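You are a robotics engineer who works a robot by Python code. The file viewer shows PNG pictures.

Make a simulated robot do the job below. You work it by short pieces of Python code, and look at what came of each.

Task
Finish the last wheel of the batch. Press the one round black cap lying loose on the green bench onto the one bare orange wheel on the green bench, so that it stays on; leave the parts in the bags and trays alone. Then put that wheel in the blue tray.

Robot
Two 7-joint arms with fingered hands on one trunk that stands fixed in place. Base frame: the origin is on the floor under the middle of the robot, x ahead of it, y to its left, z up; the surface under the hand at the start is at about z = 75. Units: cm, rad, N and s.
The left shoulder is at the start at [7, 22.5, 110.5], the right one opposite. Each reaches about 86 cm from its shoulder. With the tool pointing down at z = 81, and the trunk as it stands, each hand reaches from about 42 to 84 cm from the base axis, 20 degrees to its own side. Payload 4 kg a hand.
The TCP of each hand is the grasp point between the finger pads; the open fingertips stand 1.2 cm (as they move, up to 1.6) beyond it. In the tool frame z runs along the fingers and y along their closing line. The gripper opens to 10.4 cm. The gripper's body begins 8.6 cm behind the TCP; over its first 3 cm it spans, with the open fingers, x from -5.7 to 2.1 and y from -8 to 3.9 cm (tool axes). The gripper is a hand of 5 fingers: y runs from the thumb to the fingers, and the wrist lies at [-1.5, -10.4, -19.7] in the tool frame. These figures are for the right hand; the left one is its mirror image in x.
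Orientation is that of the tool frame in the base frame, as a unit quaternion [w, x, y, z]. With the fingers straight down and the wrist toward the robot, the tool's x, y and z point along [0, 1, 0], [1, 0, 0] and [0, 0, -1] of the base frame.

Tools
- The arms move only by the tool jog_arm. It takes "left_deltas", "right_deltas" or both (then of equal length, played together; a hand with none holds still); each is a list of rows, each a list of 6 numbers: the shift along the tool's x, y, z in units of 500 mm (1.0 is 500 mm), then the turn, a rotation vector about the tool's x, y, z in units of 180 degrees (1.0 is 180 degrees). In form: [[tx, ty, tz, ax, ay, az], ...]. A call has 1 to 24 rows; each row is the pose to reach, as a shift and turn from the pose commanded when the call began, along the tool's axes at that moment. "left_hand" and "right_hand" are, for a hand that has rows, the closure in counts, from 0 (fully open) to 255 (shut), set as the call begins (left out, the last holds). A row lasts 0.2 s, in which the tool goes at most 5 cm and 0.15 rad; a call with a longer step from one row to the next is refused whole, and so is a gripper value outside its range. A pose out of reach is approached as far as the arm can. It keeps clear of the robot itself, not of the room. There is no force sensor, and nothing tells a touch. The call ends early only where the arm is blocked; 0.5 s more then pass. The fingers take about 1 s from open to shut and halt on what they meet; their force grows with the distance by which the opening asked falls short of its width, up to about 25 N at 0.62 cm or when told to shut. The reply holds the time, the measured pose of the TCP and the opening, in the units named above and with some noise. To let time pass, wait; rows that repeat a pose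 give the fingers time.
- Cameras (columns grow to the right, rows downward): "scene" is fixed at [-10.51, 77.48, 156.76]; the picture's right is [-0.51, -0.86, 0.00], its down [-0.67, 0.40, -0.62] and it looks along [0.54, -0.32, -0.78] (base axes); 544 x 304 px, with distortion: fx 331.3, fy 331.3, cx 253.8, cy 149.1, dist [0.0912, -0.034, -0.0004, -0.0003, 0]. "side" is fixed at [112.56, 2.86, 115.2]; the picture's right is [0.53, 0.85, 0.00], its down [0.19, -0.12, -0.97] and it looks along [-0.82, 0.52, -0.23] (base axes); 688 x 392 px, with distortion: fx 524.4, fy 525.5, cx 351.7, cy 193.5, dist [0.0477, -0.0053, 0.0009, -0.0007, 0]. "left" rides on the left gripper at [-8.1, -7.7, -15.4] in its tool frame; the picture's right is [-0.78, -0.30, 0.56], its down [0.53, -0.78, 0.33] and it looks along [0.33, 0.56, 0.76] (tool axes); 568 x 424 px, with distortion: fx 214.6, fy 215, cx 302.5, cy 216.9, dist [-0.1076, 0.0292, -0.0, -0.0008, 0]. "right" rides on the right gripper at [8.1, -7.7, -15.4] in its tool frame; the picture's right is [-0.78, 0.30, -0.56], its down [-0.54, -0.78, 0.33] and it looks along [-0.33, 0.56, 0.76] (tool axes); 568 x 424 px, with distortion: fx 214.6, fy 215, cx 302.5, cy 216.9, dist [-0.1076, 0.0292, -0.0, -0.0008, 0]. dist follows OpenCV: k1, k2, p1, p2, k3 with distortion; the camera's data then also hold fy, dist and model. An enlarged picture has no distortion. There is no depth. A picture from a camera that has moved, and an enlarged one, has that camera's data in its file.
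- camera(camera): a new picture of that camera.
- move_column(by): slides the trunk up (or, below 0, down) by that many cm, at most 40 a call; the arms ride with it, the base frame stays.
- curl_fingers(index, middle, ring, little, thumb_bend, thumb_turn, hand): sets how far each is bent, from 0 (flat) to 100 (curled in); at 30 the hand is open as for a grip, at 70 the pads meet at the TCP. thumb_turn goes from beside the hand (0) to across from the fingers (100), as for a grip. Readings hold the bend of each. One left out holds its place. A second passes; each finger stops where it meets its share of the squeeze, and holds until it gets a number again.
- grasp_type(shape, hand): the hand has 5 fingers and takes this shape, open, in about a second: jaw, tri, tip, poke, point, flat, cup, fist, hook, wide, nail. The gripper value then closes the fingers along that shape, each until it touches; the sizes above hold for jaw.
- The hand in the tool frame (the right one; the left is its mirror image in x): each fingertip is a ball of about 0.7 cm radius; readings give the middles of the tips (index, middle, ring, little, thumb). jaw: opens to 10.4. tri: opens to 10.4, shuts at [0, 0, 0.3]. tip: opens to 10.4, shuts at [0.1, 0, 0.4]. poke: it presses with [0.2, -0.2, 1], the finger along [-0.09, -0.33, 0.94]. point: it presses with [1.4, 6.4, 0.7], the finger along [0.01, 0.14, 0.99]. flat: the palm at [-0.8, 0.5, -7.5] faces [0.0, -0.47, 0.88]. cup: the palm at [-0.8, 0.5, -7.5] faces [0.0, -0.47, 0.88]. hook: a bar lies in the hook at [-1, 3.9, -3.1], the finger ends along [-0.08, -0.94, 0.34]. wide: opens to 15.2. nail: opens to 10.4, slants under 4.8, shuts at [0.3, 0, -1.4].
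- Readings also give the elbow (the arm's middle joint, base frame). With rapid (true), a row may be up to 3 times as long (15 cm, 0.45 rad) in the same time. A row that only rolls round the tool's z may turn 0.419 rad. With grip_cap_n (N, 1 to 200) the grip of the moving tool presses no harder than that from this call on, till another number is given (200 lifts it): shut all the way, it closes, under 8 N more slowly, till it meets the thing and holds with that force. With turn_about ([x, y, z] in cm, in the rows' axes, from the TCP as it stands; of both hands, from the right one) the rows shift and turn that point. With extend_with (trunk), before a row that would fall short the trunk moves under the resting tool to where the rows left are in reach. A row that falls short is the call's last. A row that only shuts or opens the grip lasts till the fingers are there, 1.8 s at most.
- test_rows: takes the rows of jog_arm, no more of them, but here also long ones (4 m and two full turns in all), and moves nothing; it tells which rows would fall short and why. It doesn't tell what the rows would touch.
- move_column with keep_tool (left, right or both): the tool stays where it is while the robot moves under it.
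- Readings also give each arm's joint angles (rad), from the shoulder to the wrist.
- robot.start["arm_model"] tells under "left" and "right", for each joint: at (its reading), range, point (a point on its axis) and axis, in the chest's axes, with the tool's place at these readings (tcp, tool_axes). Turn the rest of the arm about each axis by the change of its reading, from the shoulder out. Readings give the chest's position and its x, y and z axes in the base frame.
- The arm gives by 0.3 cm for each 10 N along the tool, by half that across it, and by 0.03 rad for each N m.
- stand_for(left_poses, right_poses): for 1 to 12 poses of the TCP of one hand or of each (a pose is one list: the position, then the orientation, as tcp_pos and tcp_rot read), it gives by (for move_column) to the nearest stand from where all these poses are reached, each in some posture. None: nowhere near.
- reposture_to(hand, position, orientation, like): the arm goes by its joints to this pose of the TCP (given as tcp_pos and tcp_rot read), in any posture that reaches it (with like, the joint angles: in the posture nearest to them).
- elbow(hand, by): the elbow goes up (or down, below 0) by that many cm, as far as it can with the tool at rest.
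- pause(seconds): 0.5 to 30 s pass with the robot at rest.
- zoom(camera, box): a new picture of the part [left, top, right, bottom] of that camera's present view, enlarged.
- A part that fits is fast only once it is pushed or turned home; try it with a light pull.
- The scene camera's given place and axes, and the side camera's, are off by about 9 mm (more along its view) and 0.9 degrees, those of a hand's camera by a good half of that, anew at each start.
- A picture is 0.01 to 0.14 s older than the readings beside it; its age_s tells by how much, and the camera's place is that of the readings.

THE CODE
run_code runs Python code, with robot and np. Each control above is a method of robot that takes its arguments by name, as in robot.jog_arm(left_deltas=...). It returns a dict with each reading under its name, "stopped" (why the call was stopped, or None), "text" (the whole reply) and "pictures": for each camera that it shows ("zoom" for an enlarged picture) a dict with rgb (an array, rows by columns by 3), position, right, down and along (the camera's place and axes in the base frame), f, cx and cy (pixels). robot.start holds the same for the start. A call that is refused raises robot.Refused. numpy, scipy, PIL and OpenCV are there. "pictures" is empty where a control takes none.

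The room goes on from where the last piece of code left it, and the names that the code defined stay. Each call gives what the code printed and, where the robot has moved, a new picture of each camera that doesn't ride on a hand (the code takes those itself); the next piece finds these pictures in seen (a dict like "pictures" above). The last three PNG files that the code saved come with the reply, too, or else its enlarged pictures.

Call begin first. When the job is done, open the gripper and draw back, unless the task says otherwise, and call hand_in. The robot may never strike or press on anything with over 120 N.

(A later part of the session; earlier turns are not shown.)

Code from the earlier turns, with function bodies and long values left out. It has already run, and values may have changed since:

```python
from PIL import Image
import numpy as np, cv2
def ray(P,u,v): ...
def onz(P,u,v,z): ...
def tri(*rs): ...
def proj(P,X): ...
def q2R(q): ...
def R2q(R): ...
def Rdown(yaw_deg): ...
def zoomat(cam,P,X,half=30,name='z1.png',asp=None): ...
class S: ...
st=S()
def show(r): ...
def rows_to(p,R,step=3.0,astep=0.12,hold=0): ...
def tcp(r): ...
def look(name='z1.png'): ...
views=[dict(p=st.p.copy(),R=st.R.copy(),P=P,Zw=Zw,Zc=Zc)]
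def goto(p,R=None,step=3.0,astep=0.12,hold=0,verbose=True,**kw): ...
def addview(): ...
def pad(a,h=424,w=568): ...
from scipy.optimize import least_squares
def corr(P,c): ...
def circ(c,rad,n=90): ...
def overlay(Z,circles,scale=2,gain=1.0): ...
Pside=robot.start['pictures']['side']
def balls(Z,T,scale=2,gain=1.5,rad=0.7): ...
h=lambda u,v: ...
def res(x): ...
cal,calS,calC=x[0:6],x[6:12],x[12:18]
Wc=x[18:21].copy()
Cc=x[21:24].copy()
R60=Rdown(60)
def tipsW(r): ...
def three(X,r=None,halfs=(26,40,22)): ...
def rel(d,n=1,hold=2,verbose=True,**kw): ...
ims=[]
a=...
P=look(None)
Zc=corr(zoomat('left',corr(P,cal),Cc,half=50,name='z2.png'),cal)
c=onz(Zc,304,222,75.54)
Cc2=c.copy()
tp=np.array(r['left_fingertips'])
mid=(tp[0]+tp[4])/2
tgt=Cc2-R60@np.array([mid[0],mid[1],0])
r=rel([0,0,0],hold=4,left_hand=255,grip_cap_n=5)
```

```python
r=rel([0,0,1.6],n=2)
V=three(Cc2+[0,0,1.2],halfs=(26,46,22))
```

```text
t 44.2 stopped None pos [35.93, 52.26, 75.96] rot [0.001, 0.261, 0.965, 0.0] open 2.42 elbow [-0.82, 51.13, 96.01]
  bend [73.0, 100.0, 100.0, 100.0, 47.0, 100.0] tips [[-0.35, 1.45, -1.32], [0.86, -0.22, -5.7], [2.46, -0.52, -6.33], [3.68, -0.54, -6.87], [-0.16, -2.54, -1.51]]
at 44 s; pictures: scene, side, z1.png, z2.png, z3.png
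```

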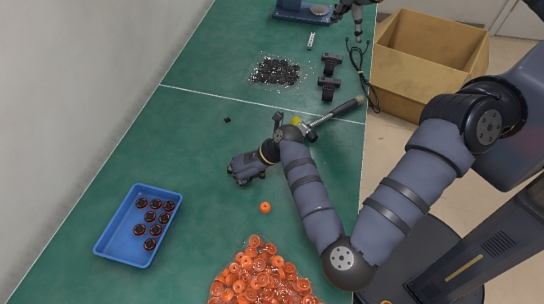

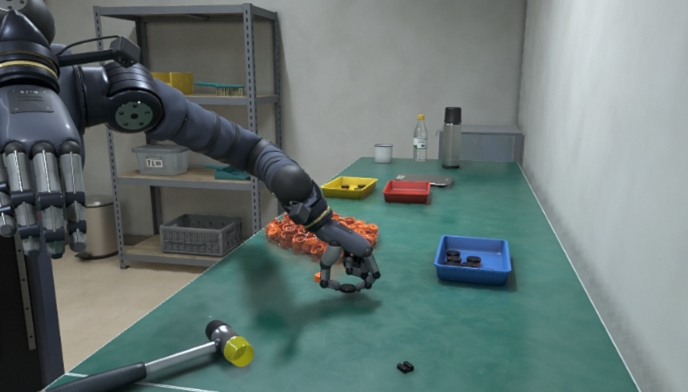

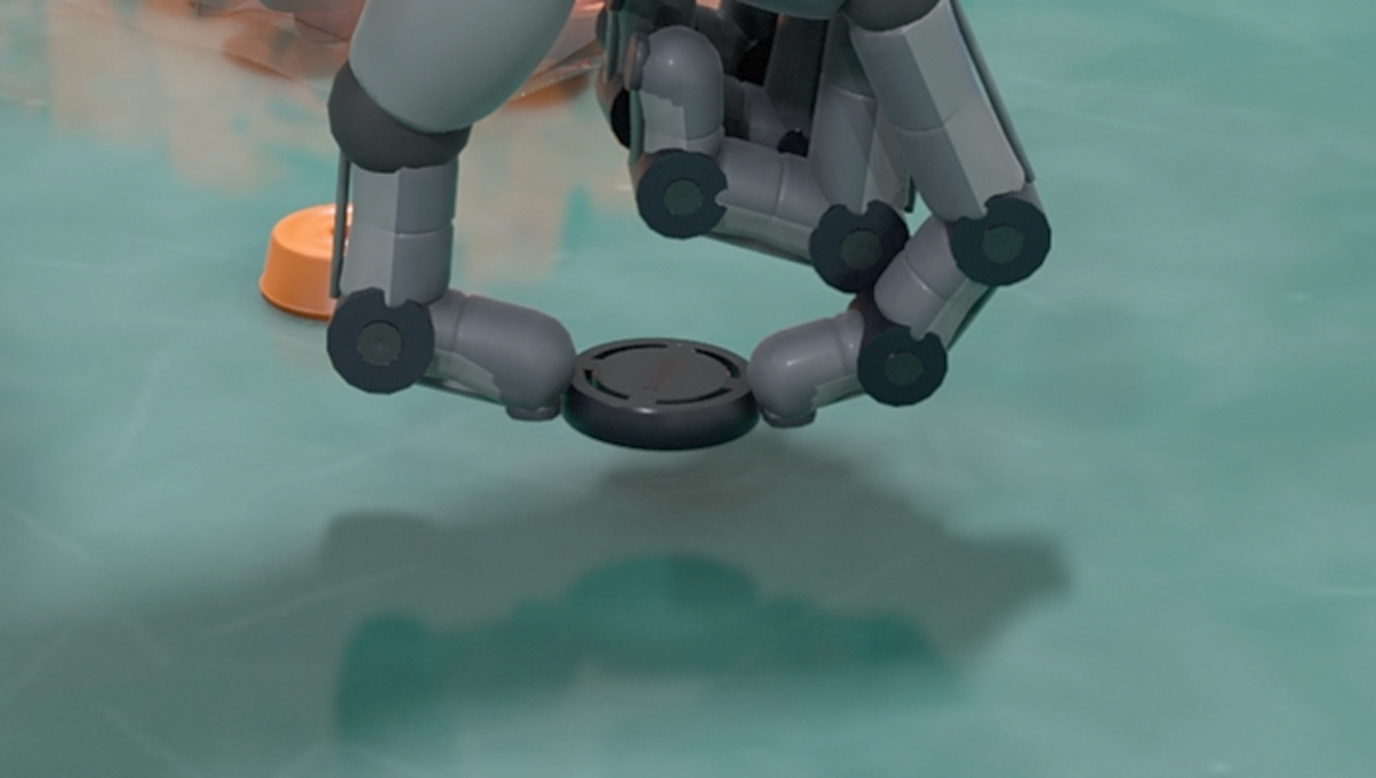

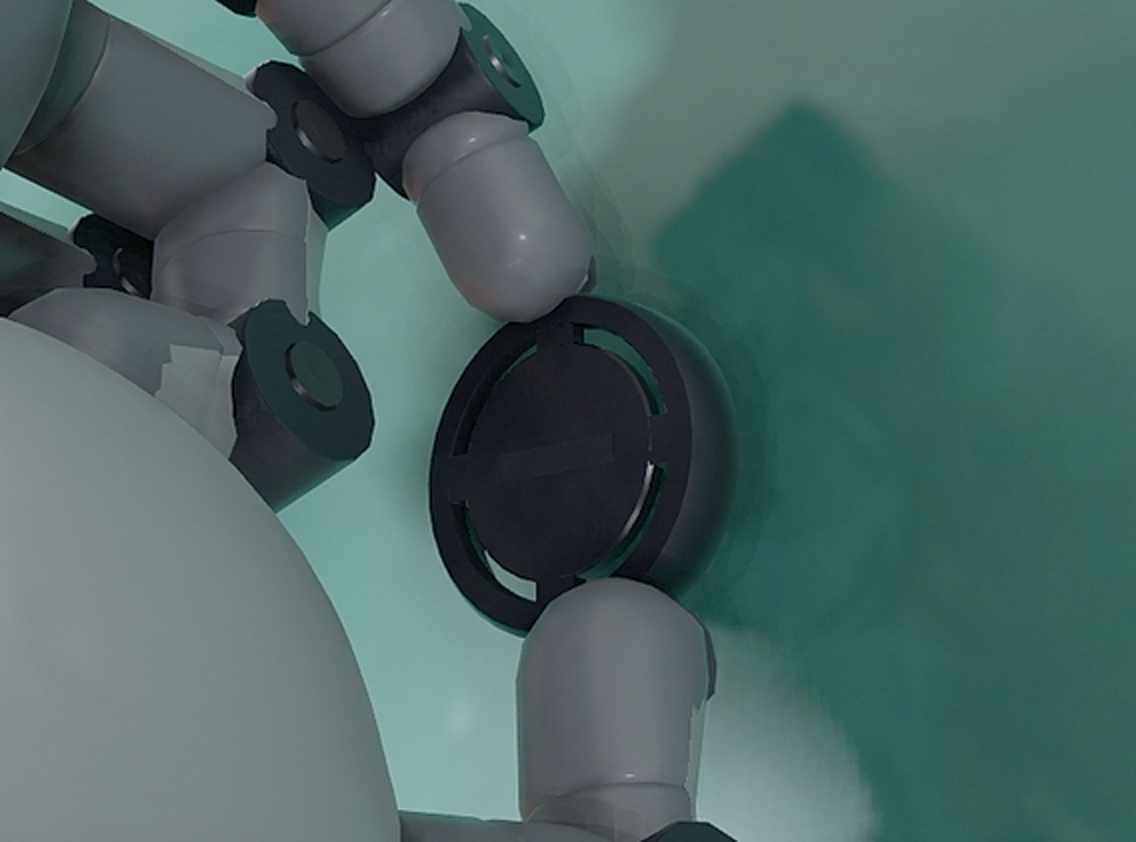

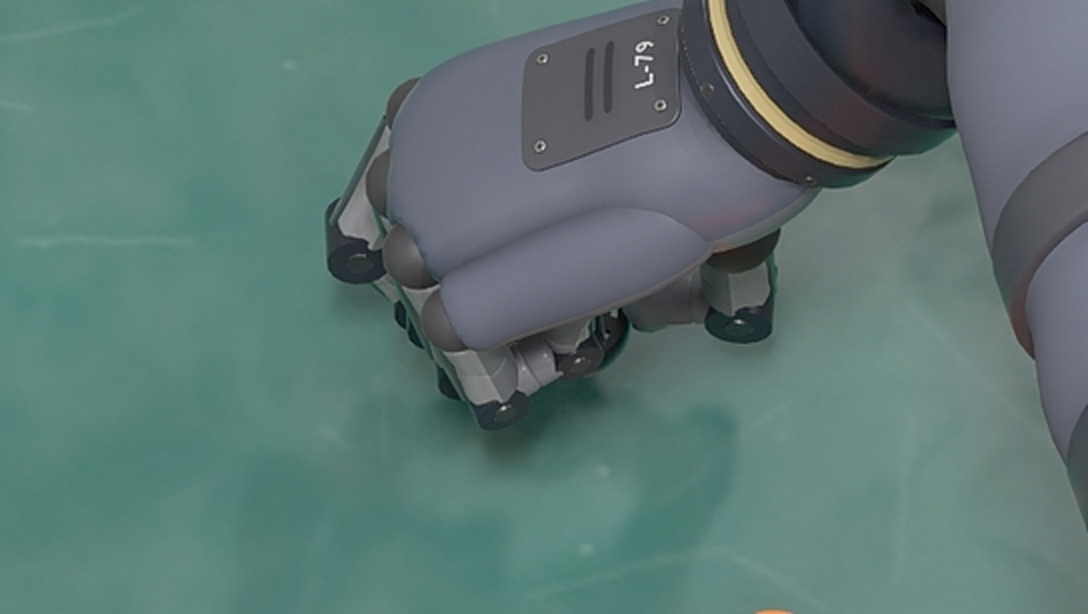

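```python
c,e=tri(ray(V[0],*h(662,373)),ray(V[1],*h(554,458))); print(c,e)
d=np.array([Wc[0],Wc[1],Wc[2]+0.62+1.1])-c; print(d)
print(robot.test_rows(left_deltas=rows_to(st.p+d,R60))['text'])
r=rel([0,0,d[2]],n=2,hold=0)
r=rel([d[0],d[1],0],n=10,hold=3)
V=three(Wc+[0,0,0.8],halfs=(26,40,22))
```

```text
[35.701 51.853 77.121] [np.float64(0.05915904016629015), np.float64(0.05915904016627735)]
[-10.303   0.216   0.536]
every row is in reach
left fingertips at the last pose, as now bent (base frame): [[26.7, 53.6, 77.8], [24.8, 52.7, 82.2], [23.3, 53.3, 82.9], [22.2, 53.8, 83.4], [24.5, 50.1, 78.0]]
t 44.9 stopped None pos [36.0, 52.35, 76.67] rot [0.002, 0.261, 0.965, 0.0] open 2.42 elbow [-0.99, 51.1, 96.08]
  bend [73.0, 100.0, 100.0, 100.0, 47.0, 100.0] tips [[-0.35, 1.45, -1.32], [0.86, -0.22, -5.7], [2.46, -0.52, -6.33], [3.68, -0.54, -6.87], [-0.16, -2.54, -1.51]]
t 47.6 stopped None pos [25.7, 52.36, 76.5] rot [0.001, 0.261, 0.965, 0.0] open 2.4 elbow [-11.65, 43.69, 93.17]
  bend [73.0, 100.0, 100.0, 100.0, 45.0, 100.0] tips [[-0.32, 1.38, -1.32], [0.86, -0.22, -5.7], [2.46, -0.52, -6.33], [3.68, -0.54, -6.87], [-0.12, -2.68, -1.4]]
at 48 s; pictures: scene, side, z1.png, z2.png, z3.png
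```

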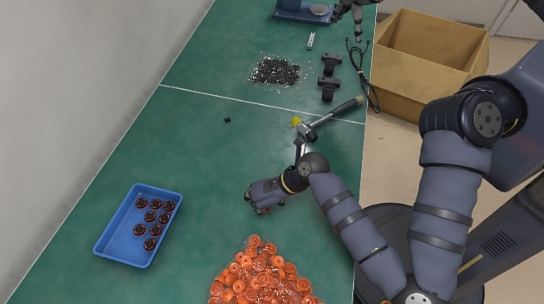

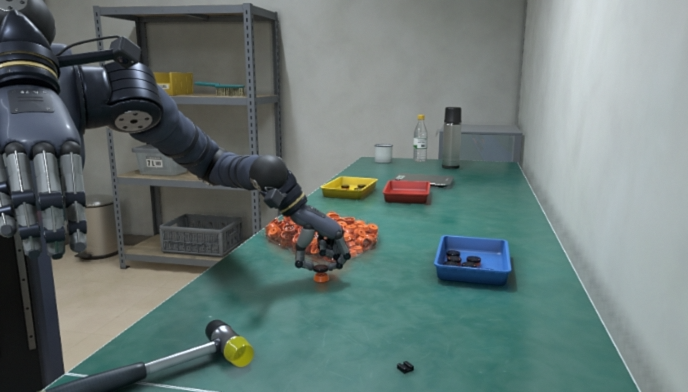

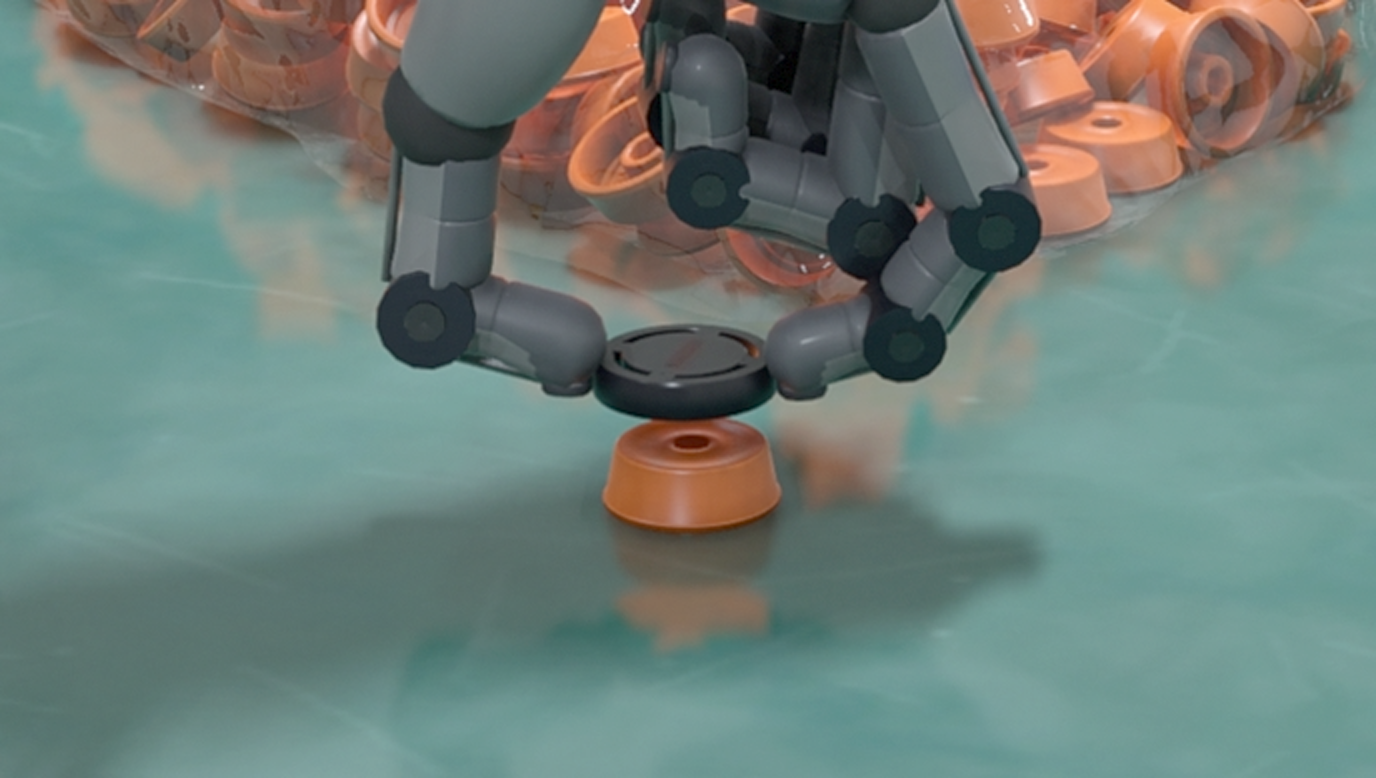

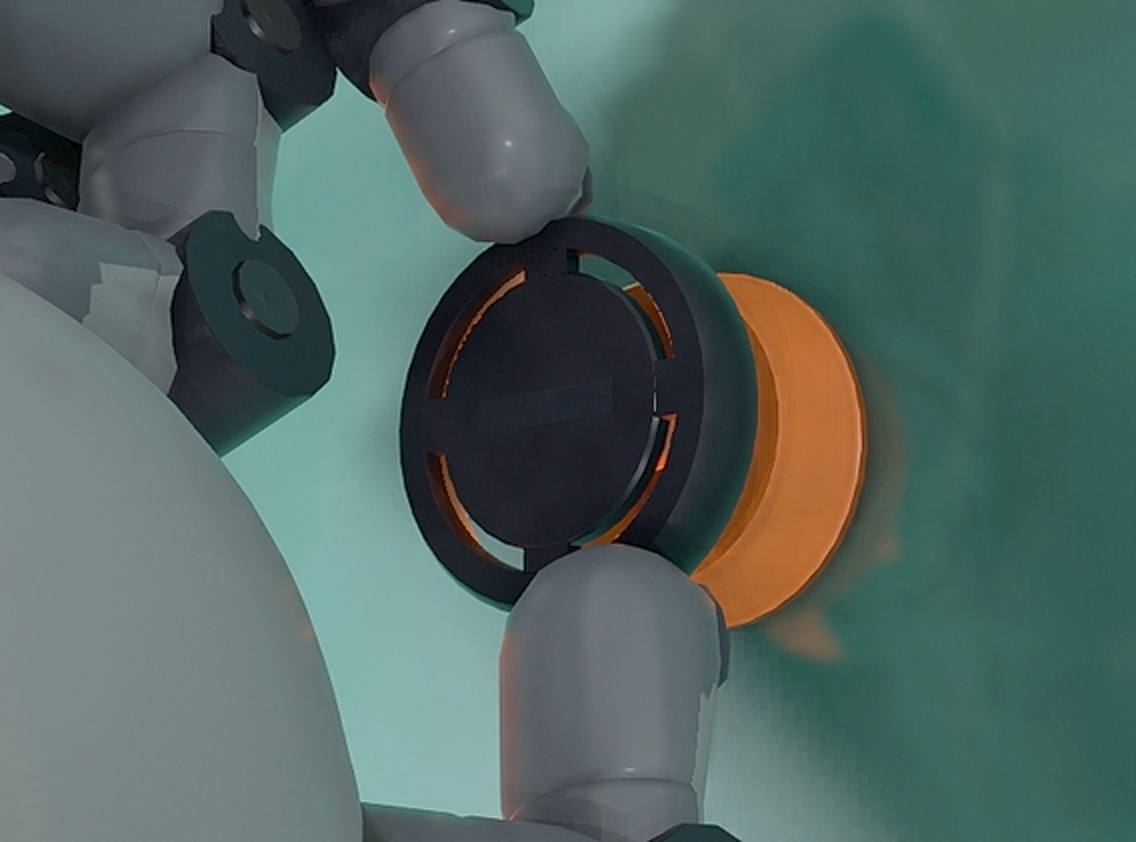

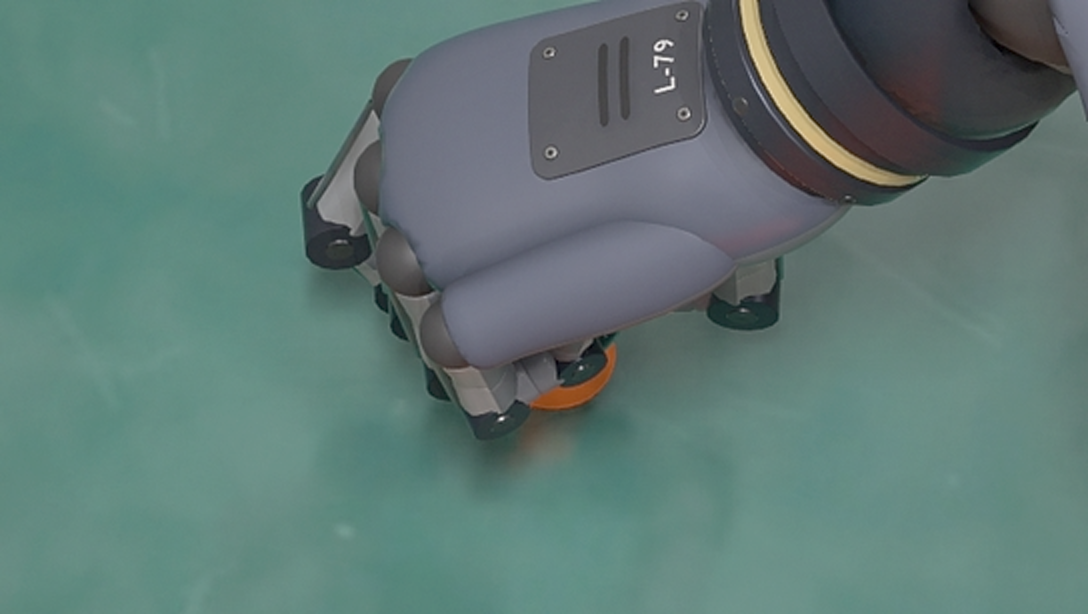

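```python
from scipy.ndimage import map_coordinates, gaussian_filter
def edgepts(Z,c,rad,angs,search=5,thr=4):
    im=np.stack([gaussian_filter(Z['rgb'][...,k].astype(float),0.8) for k in range(3)],-1)
    out=[]
    for a in np.radians(angs):
        X=lambda a:np.array(c)+rad*np.array([np.cos(a),np.sin(a),0])
        p0=proj(Z,X(a))[0]; t=proj(Z,X(a+0.01))[0]-p0; n=np.array([t[1],-t[0]])/np.linalg.norm(t)
        s_=np.arange(-search,search+.01,0.25); pts=p0+s_[:,None]*n
        pr=np.stack([map_coordinates(im[...,k],[pts[:,1],pts[:,0]],order=1) for k in range(3)],1)
        g=np.linalg.norm(np.gradient(pr,0.25,axis=0),axis=1); i=g.argmax()
        if g[i]>thr and 0<i<len(g)-1: out.append(pts[i])
    return np.array(out)
def fitc(Z,pts,z,rad=None):
    Q=np.array([onz(Z,u,v,z)[:2] for u,v in pts])
    if rad is None:
        s=least_squares(lambda x:np.linalg.norm(Q-x[:2],axis=1)-x[2],np.r_[Q.mean(0),1.4],loss='soft_l1',f_scale=0.02)
    else:
        s=least_squares(lambda x:np.linalg.norm(Q-x[:2],axis=1)-rad,Wc[:2],loss='soft_l1',f_scale=0.02)
    return s.x,np.std(s.fun)
def facing(Z,c,half=80,n=40):
    d=Z['position']-c; a=np.degrees(np.arctan2(d[1],d[0])); return np.linspace(a-half,a+half,n)
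for i in (0,1,3):
    Z=corr(views[i]['Zw'],cal)
    e=edgepts(Z,Wc,1.27,np.arange(0,360,6)); t=fitc(Z,e,Wc[2])
    e2=edgepts(Z,Wc-[0,0,0.95],1.53,facing(Z,Wc,100))
    print(i,'top',t,[('bot',hh,fitc(Z,e2,Wc[2]-hh)[0]) for hh in (0.9,1.0)])
Z=V[1]
bot=[h(*p) for p in [(720,272),(770,281),(820,315),(853,370),(867,435),(860,500),(827,565),(780,610),(730,628)]]
top=[h(*p) for p in [(760,335),(775,380),(778,430),(768,490),(742,540),(700,582)]]
for hh in (0.9,1.0): print(fitc(Z,bot,Wc[2]-hh),fitc(Z,bot,Wc[2]-hh,1.53))
print(fitc(Z,top,Wc[2],1.27))
print(tri(ray(V[0],*h(685,353)),ray(V[1],*h(547,407))), onz(V[0],*h(691,440),Wc[2]))
```

```text
0 top (array([25.34 , 52.056,  1.253]), np.float64(0.010541905183627763)) [('bot', 0.9, array([25.348, 52.046,  1.499])), ('bot', 1.0, array([25.346, 52.072,  1.504]))]
1 top (array([25.411, 52.089,  1.254]), np.float64(0.01913444546793779)) [('bot', 0.9, array([25.441, 52.068,  1.492])), ('bot', 1.0, array([25.415, 52.09 ,  1.497]))]
3 top (array([25.406, 52.121,  1.246]), np.float64(0.005936265972064925)) [('bot', 0.9, array([25.411, 52.115,  1.49 ])), ('bot', 1.0, array([25.35 , 52.155,  1.497]))]
(array([25.533, 51.921,  1.487]), np.float64(0.011821597889081324)) (array([25.492, 51.959]), np.float64(0.022338663764810543))
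(array([25.508, 51.981,  1.496]), np.float64(0.011895222649456997)) (array([25.476, 52.012]), np.float64(0.019109565341842293))
(array([25.477, 51.966]), np.float64(0.015915676975824057))
(array([25.576, 51.81 , 77.615]), [np.float64(0.03449074340525506), np.float64(0.03449074340523026)]) [25.331 52.082 75.937]
at 48 s; pictures: none, as the robot has not moved
```

```python
def reloff(V,side_cap,hand_cap,side_wheel=None,w0=None):
    Z=V[1]
    w=Wc.copy() if w0 is None else np.array([w0[0],w0[1],Wc[2]])
    for it in range(2):
        e=edgepts(Z,w-[0,0,0.93],1.495,facing(Z,w,65,30),search=7,thr=8)
        xy,sd=fitc(Z,e,Wc[2]-0.93,1.495); w=np.r_[xy,Wc[2]]
    Ws=Wc.copy()
    if side_wheel is not None:
        o,d=ray(V[0],*h(*side_wheel)); Ws=o+d*((Wc-o)@d)
    o1,d1=ray(V[0],*h(*side_cap)); o2,d2=ray(Z,*h(*hand_cap))
    off,err=tri((o1-Ws,d1),(o2-w,d2))
    print('wheel in hand cam',w,len(e),round(sd,3),'cap top - wheel top',off,'tool',R60.T@off,'err',np.array(err))
    return off
off=reloff(V,(685,353),(547,407),(691,440),w0=(25.5,51.95))
r=rel([-off[0],-off[1],-(off[2]-0.62-0.3)],n=3,hold=3)
V=three(Wc+[0,0,0.5],halfs=(26,40,22))
```

```text
wheel in hand cam [25.502 51.996 75.937] 30 0.003 cap top - wheel top [ 0.049 -0.147  1.598] tool [-0.117 -0.103 -1.598] err [0.019 0.019]
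t 48.9 stopped None pos [25.68, 52.55, 75.87] rot [0.001, 0.261, 0.965, 0.0] open 2.4 elbow [-12.09, 43.47, 93.15]
  bend [73.0, 100.0, 100.0, 100.0, 45.0, 100.0] tips [[-0.32, 1.38, -1.32], [0.86, -0.22, -5.7], [2.46, -0.52, -6.33], [3.68, -0.54, -6.87], [-0.12, -2.68, -1.4]]
at 49 s; pictures: scene, side, z1.png, z2.png, z3.png
```

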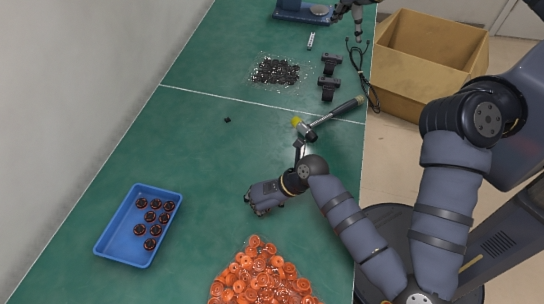

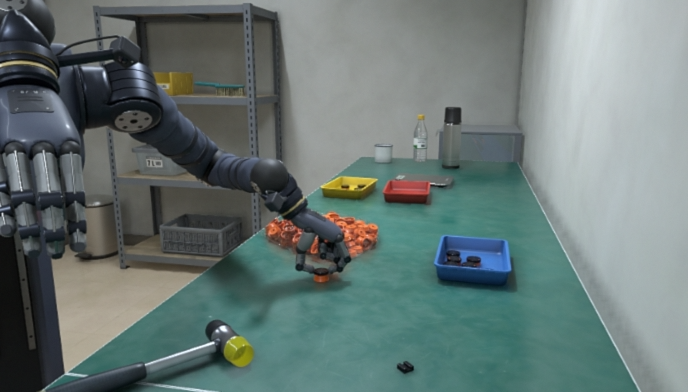

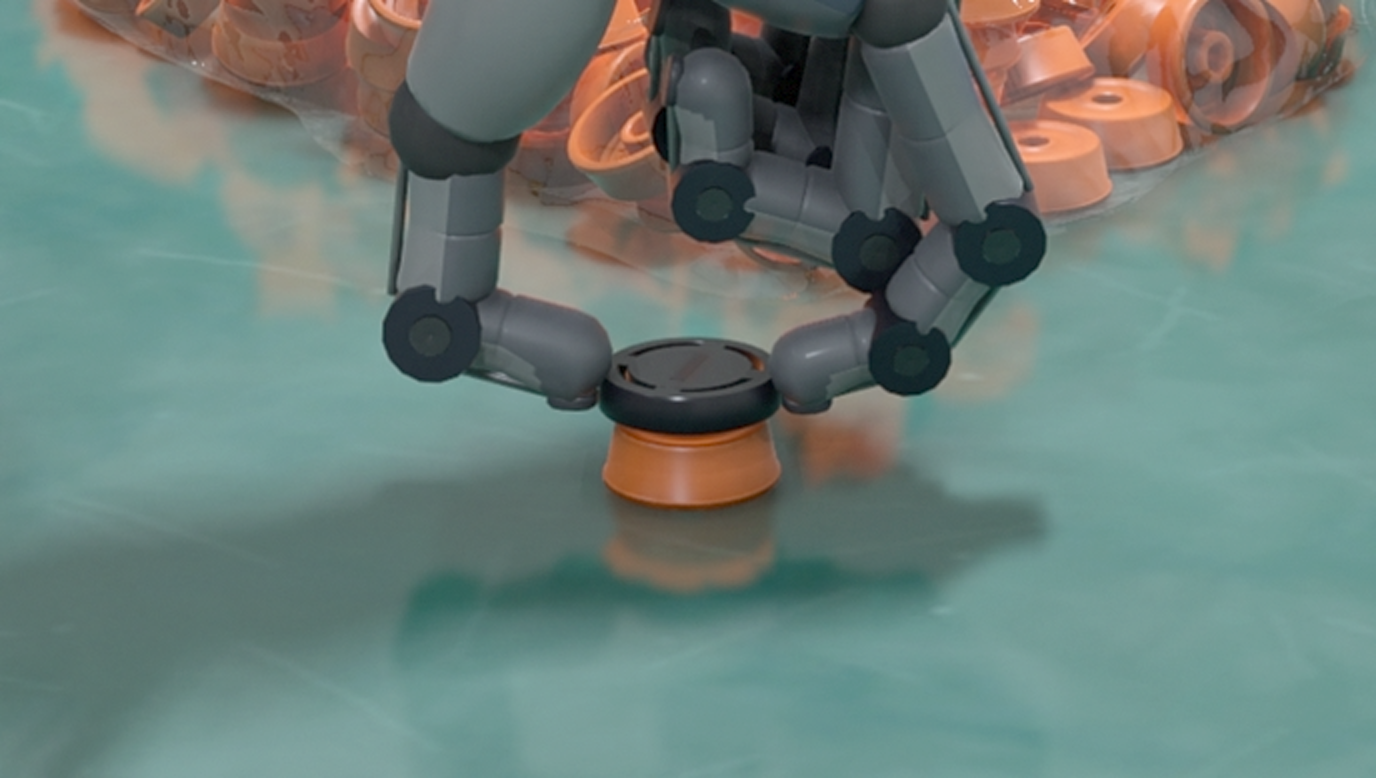

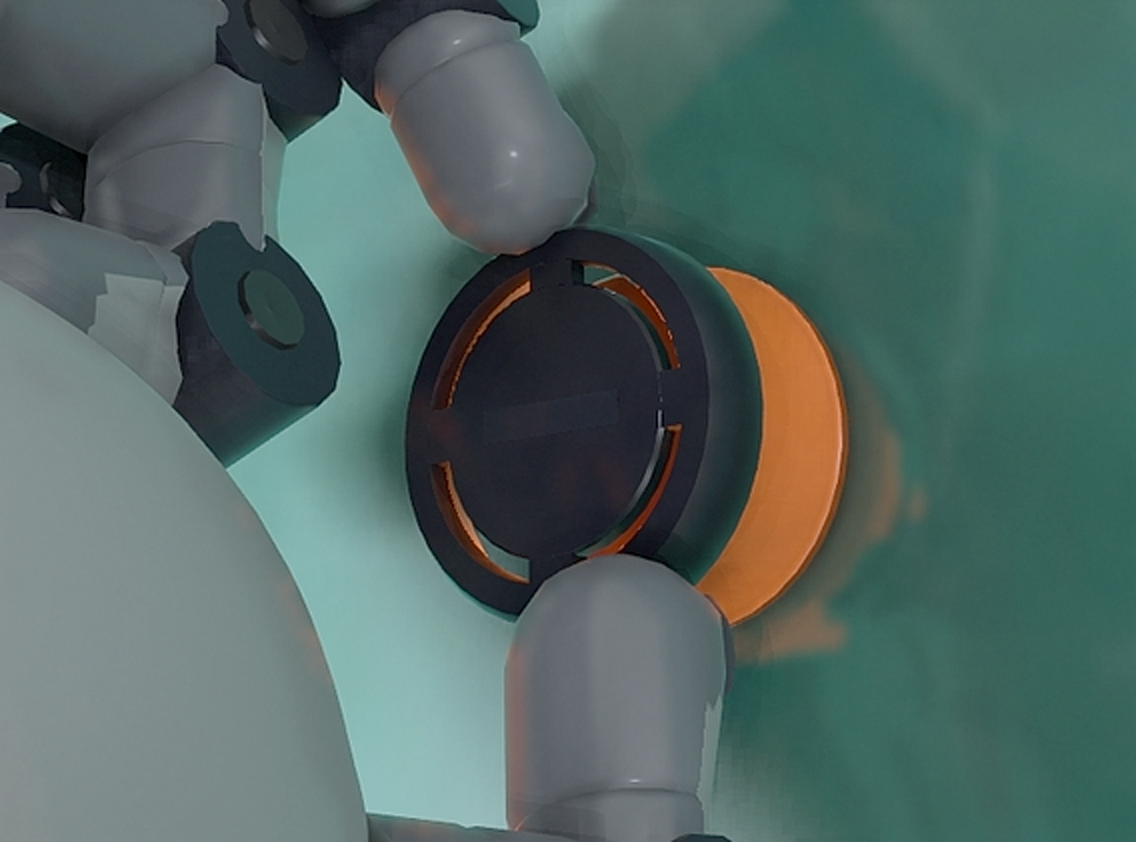

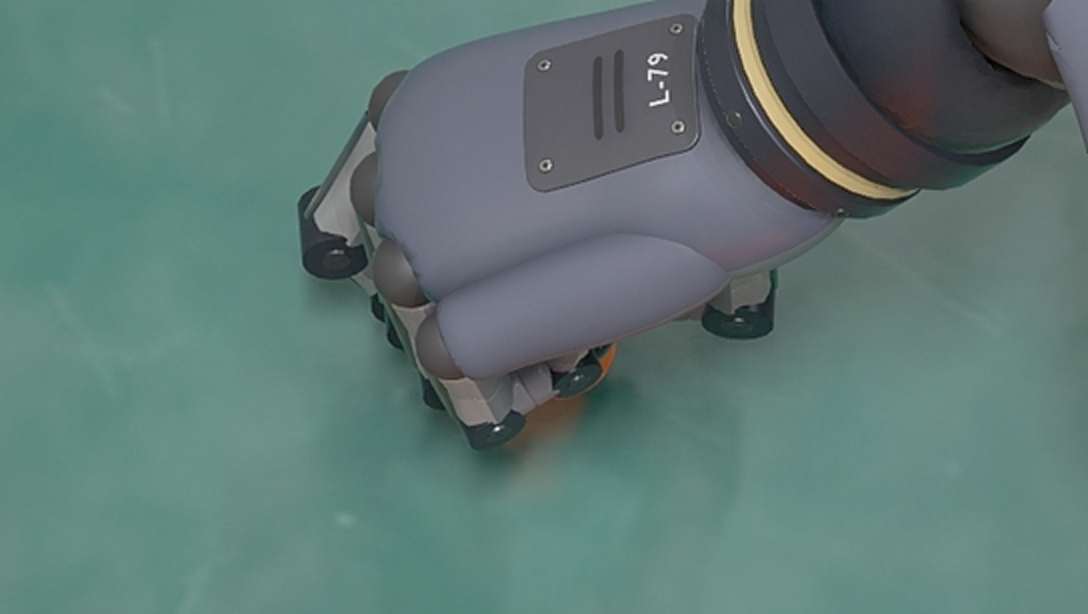

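```python
off=reloff(V,(690.5,366),(552,417.5),(691,416.5),w0=(25.5,52.0))
if np.linalg.norm(off[:2])<0.15:
    r=rel([-off[0],-off[1],-0.1],n=1,hold=1)
    r=rel([0,0,-0.35],n=3,hold=3)
    V=three(Wc+[0,0,0.5],halfs=(26,40,22))
```

```text
wheel in hand cam [25.412 52.001 75.937] 28 0.004 cap top - wheel top [-0.043  0.004  0.881] tool [ 0.04  -0.018 -0.881] err [0.02 0.02]
t 49.5 stopped None pos [25.76, 52.65, 75.74] rot [0.001, 0.261, 0.965, 0.0] open 2.4 elbow [-12.09, 43.47, 93.15]
  bend [73.0, 100.0, 100.0, 100.0, 45.0, 100.0] tips [[-0.32, 1.38, -1.32], [0.86, -0.22, -5.7], [2.46, -0.52, -6.33], [3.68, -0.54, -6.87], [-0.12, -2.68, -1.4]]
t 50.8 stopped None pos [25.69, 52.64, 75.55] rot [0.001, 0.261, 0.965, 0.0] open 2.4 elbow [-11.87, 43.13, 93.05]
  bend [73.0, 100.0, 100.0, 100.0, 45.0, 100.0] tips [[-0.32, 1.38, -1.32], [0.86, -0.22, -5.7], [2.46, -0.52, -6.33], [3.68, -0.54, -6.87], [-0.12, -2.68, -1.4]]
at 51 s; pictures: scene, side, z1.png, z2.png, z3.png
```

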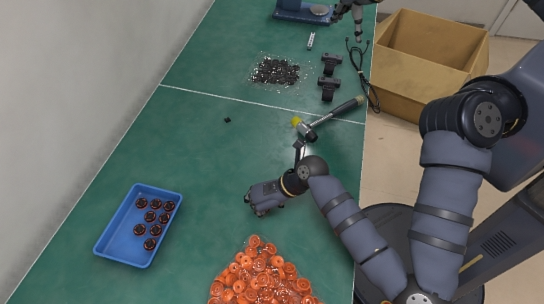

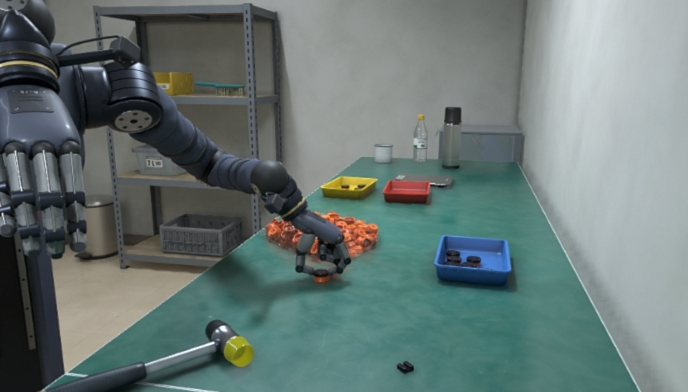

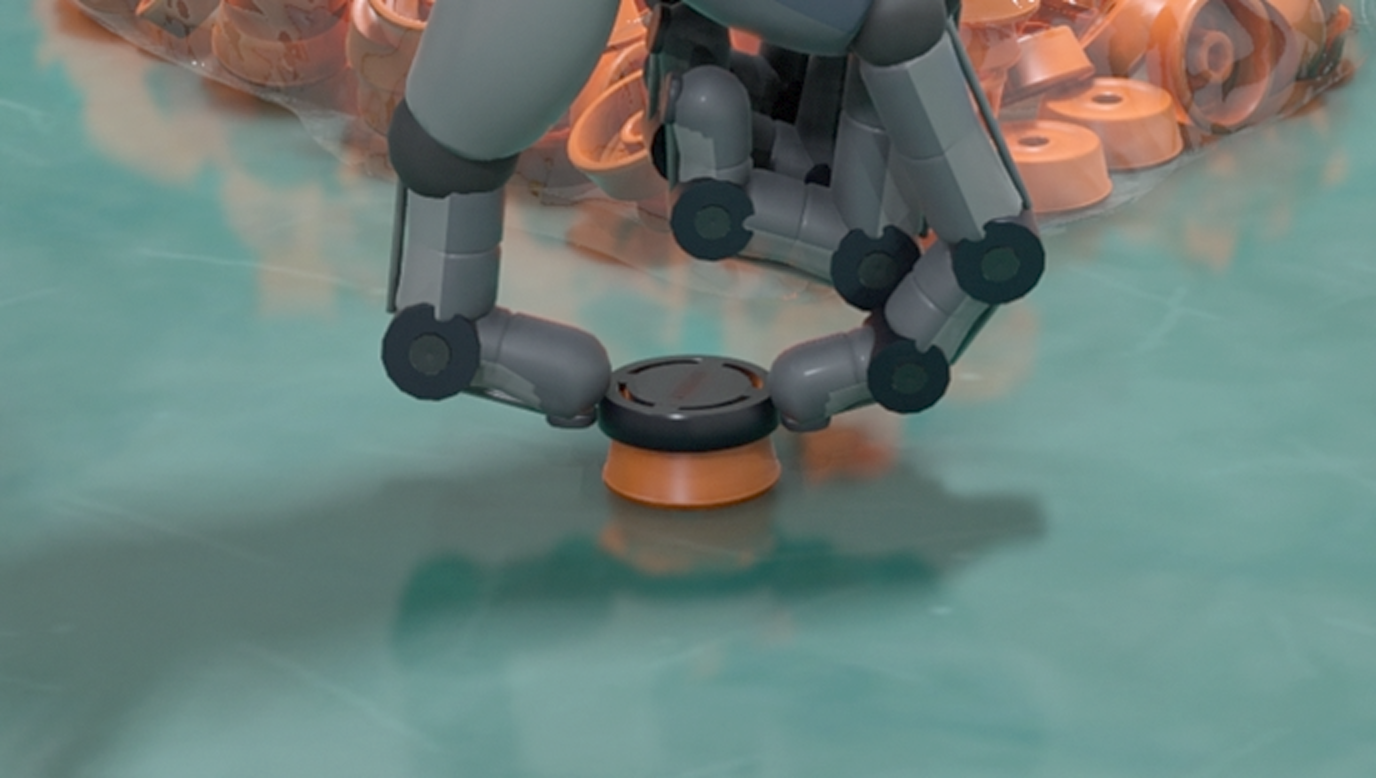

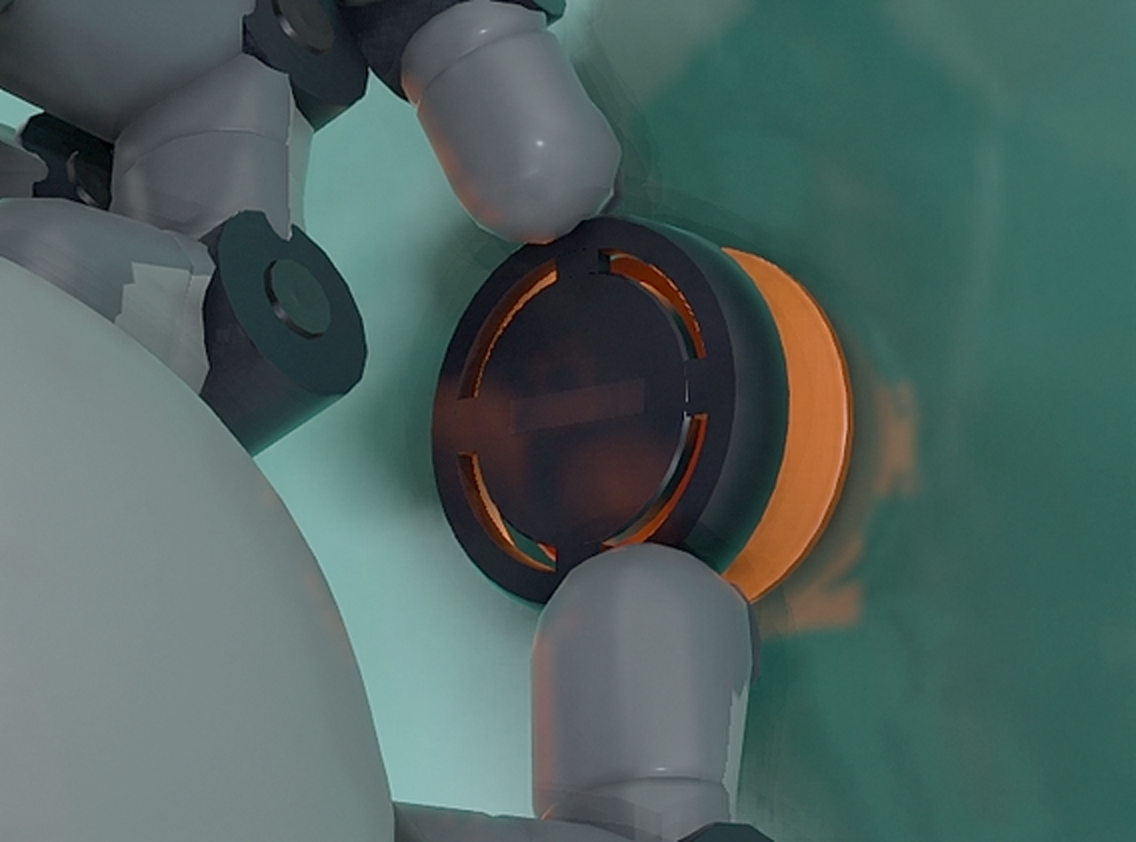

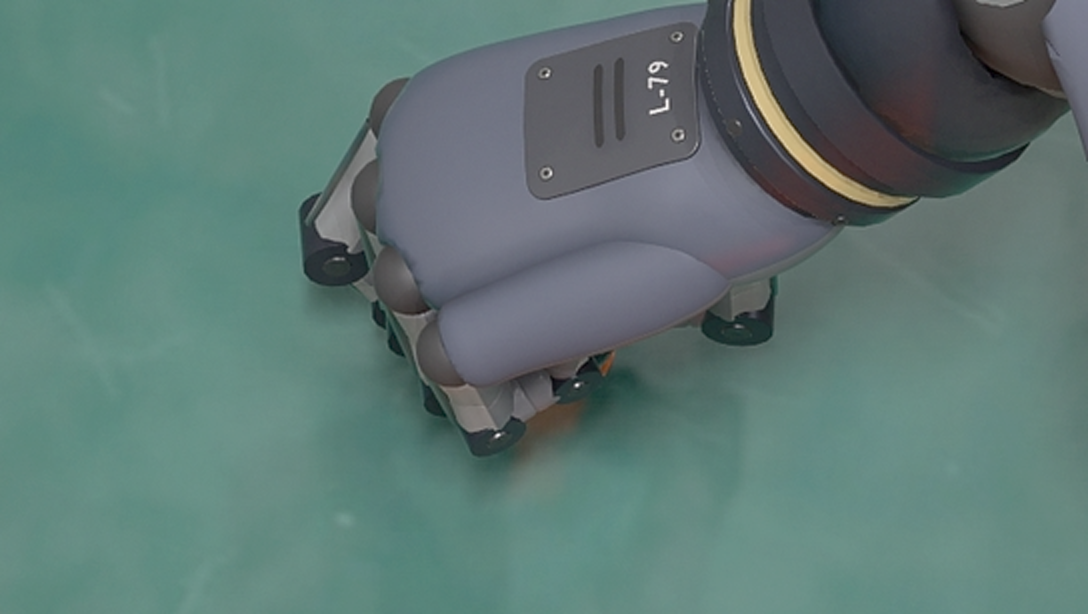

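```python
off=reloff(V,(690,384),(578.5,407),(691,416.5),w0=(25.45,52.1))
r=rel([0,0,-0.3],n=3,hold=3)
V=three(Wc+[0,0,0.5],halfs=(26,40,22))
rr=robot.zoom(camera='side',box=[420,235,520,291]); Zref=rr['pictures']['zoom']
Image.fromarray(cv2.resize(np.clip(255*(Zref['rgb']/255.)**0.7,0,255).astype(np.uint8),None,fx=2,fy=2,interpolation=cv2.INTER_CUBIC)).save('z3.png')
print(Zref['f'],V[0]['f'])
```

```text
wheel in hand cam [25.533 52.105 75.937] 27 0.005 cap top - wheel top [-0.055 -0.001  0.555] tool [ 0.048 -0.028 -0.555] err [0.019 0.019]
t 52.3 stopped None pos [25.7, 52.75, 75.26] rot [0.001, 0.261, 0.965, 0.0] open 2.48 elbow [-11.8, 43.09, 92.83]
  bend [73.0, 100.0, 100.0, 100.0, 46.0, 100.0] tips [[-0.32, 1.38, -1.32], [0.86, -0.22, -5.7], [2.46, -0.52, -6.33], [3.68, -0.54, -6.87], [-0.07, -2.69, -1.44]]
3632.1 3104.0
at 52 s; pictures: scene, side, z1.png, z2.png, z3.png
```

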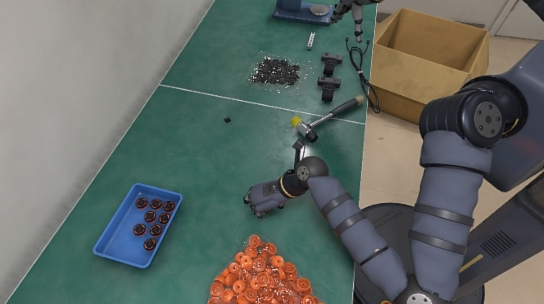

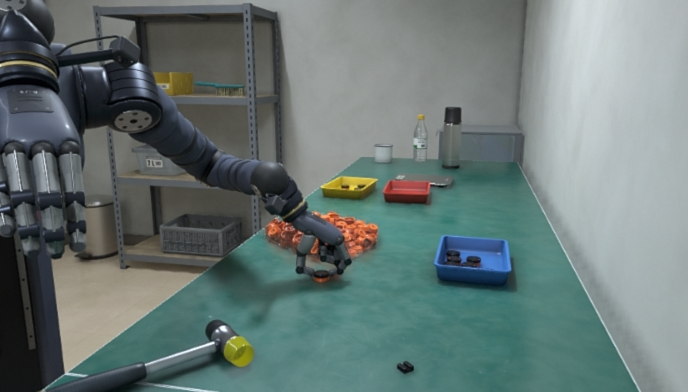

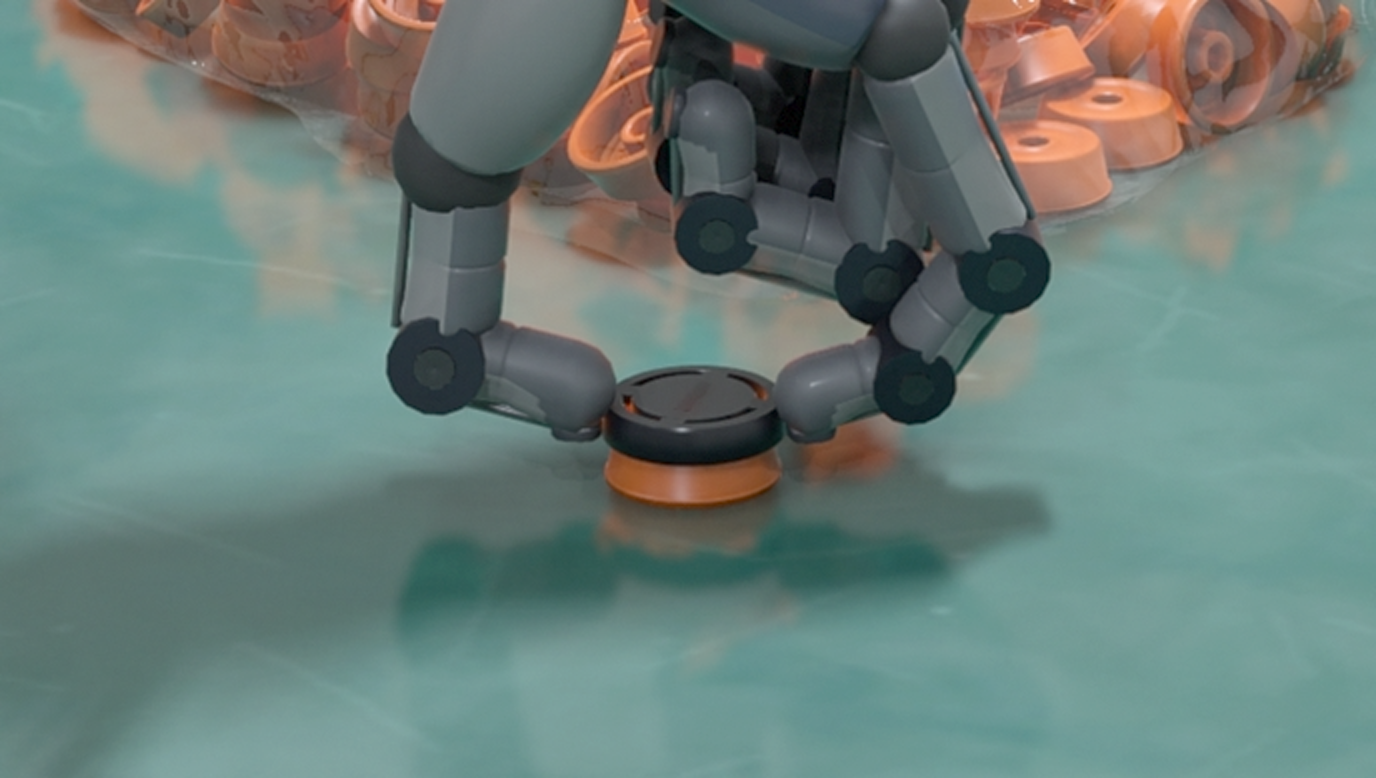

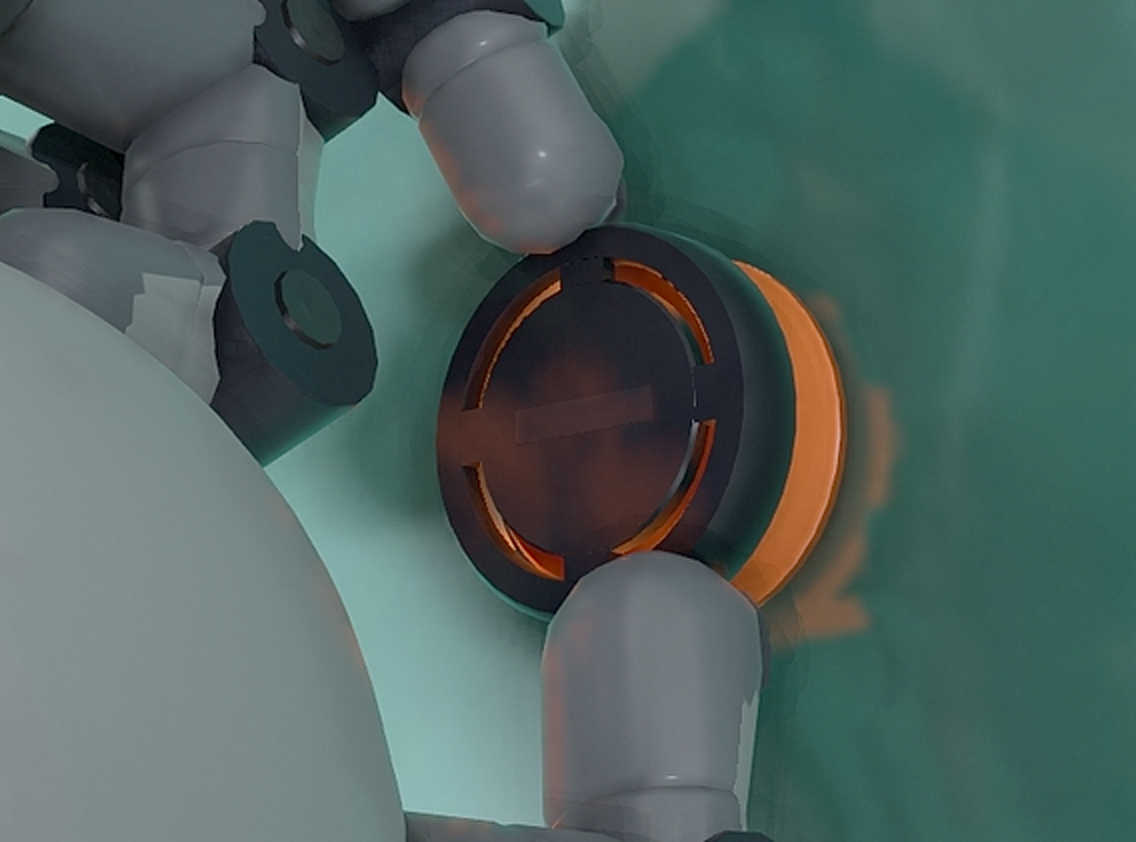

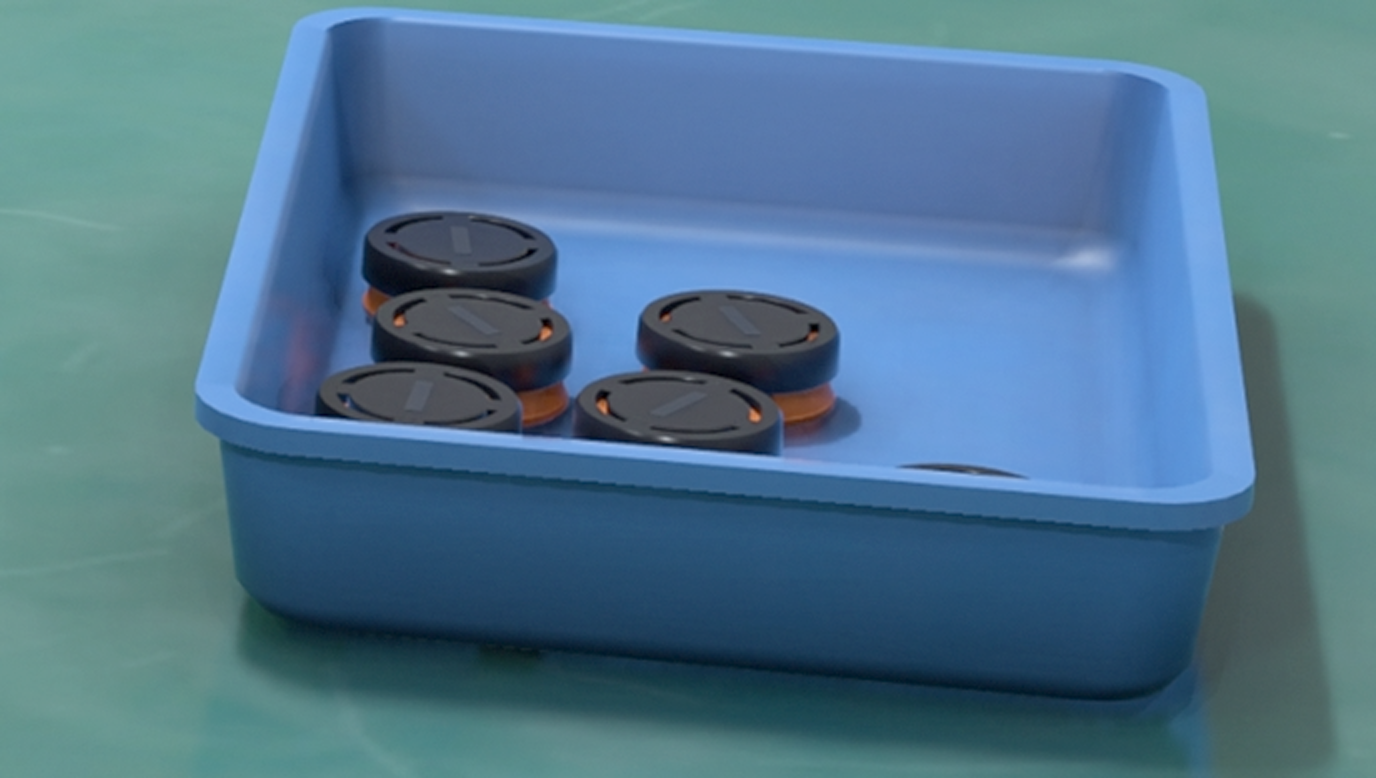

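```python
r=rel([0,0,-0.15],n=2,hold=2)
Va=three(Wc+[0,0,0.5],halfs=(26,40,22)); Image.open('z1.png').save('a.png')
r=rel([0,0,0],hold=4,left_hand=150)
Vb=three(Wc+[0,0,0.5],halfs=(26,40,22)); Image.open('z1.png').save('b.png')
if r['left_opening']>3.8:
    r=rel([0,0,4.5],n=5,hold=1)
V=three(Wc+[0,0,0.5],halfs=(26,40,22))
Image.fromarray(np.vstack([np.array(Image.open(f))[250:600,300:1100] for f in ('a.png','b.png')])).save('z3.png')
```

```text
t 53.4 stopped None pos [25.75, 52.55, 75.12] rot [0.001, 0.261, 0.965, 0.0] open 2.49 elbow [-11.84, 42.86, 92.59]
  bend [73.0, 100.0, 100.0, 100.0, 46.0, 100.0] tips [[-0.32, 1.38, -1.32], [0.86, -0.22, -5.7], [2.46, -0.52, -6.33], [3.68, -0.54, -6.87], [-0.05, -2.67, -1.56]]
t 55.4 stopped None pos [25.72, 52.57, 74.93] rot [0.001, 0.261, 0.965, 0.0] open 4.18 elbow [-11.87, 43.0, 92.8]
  bend [63.0, 93.0, 95.0, 96.0, 41.0, 100.0] tips [[-0.15, 2.75, -1.33], [0.93, -0.45, -4.69], [2.53, -0.68, -5.51], [3.57, -0.73, -6.19], [-0.15, -2.92, -1.51]]
t 56.8 stopped None pos [25.72, 52.49, 79.53] rot [0.001, 0.261, 0.965, 0.0] open 4.18 elbow [-11.07, 43.28, 92.41]
  bend [63.0, 93.0, 95.0, 96.0, 41.0, 100.0] tips [[-0.15, 2.75, -1.33], [0.93, -0.45, -4.69], [2.53, -0.68, -5.51], [3.57, -0.73, -6.19], [-0.15, -2.92, -1.51]]
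at 57 s; pictures: scene, side, z1.png, z2.png, z3.png
```

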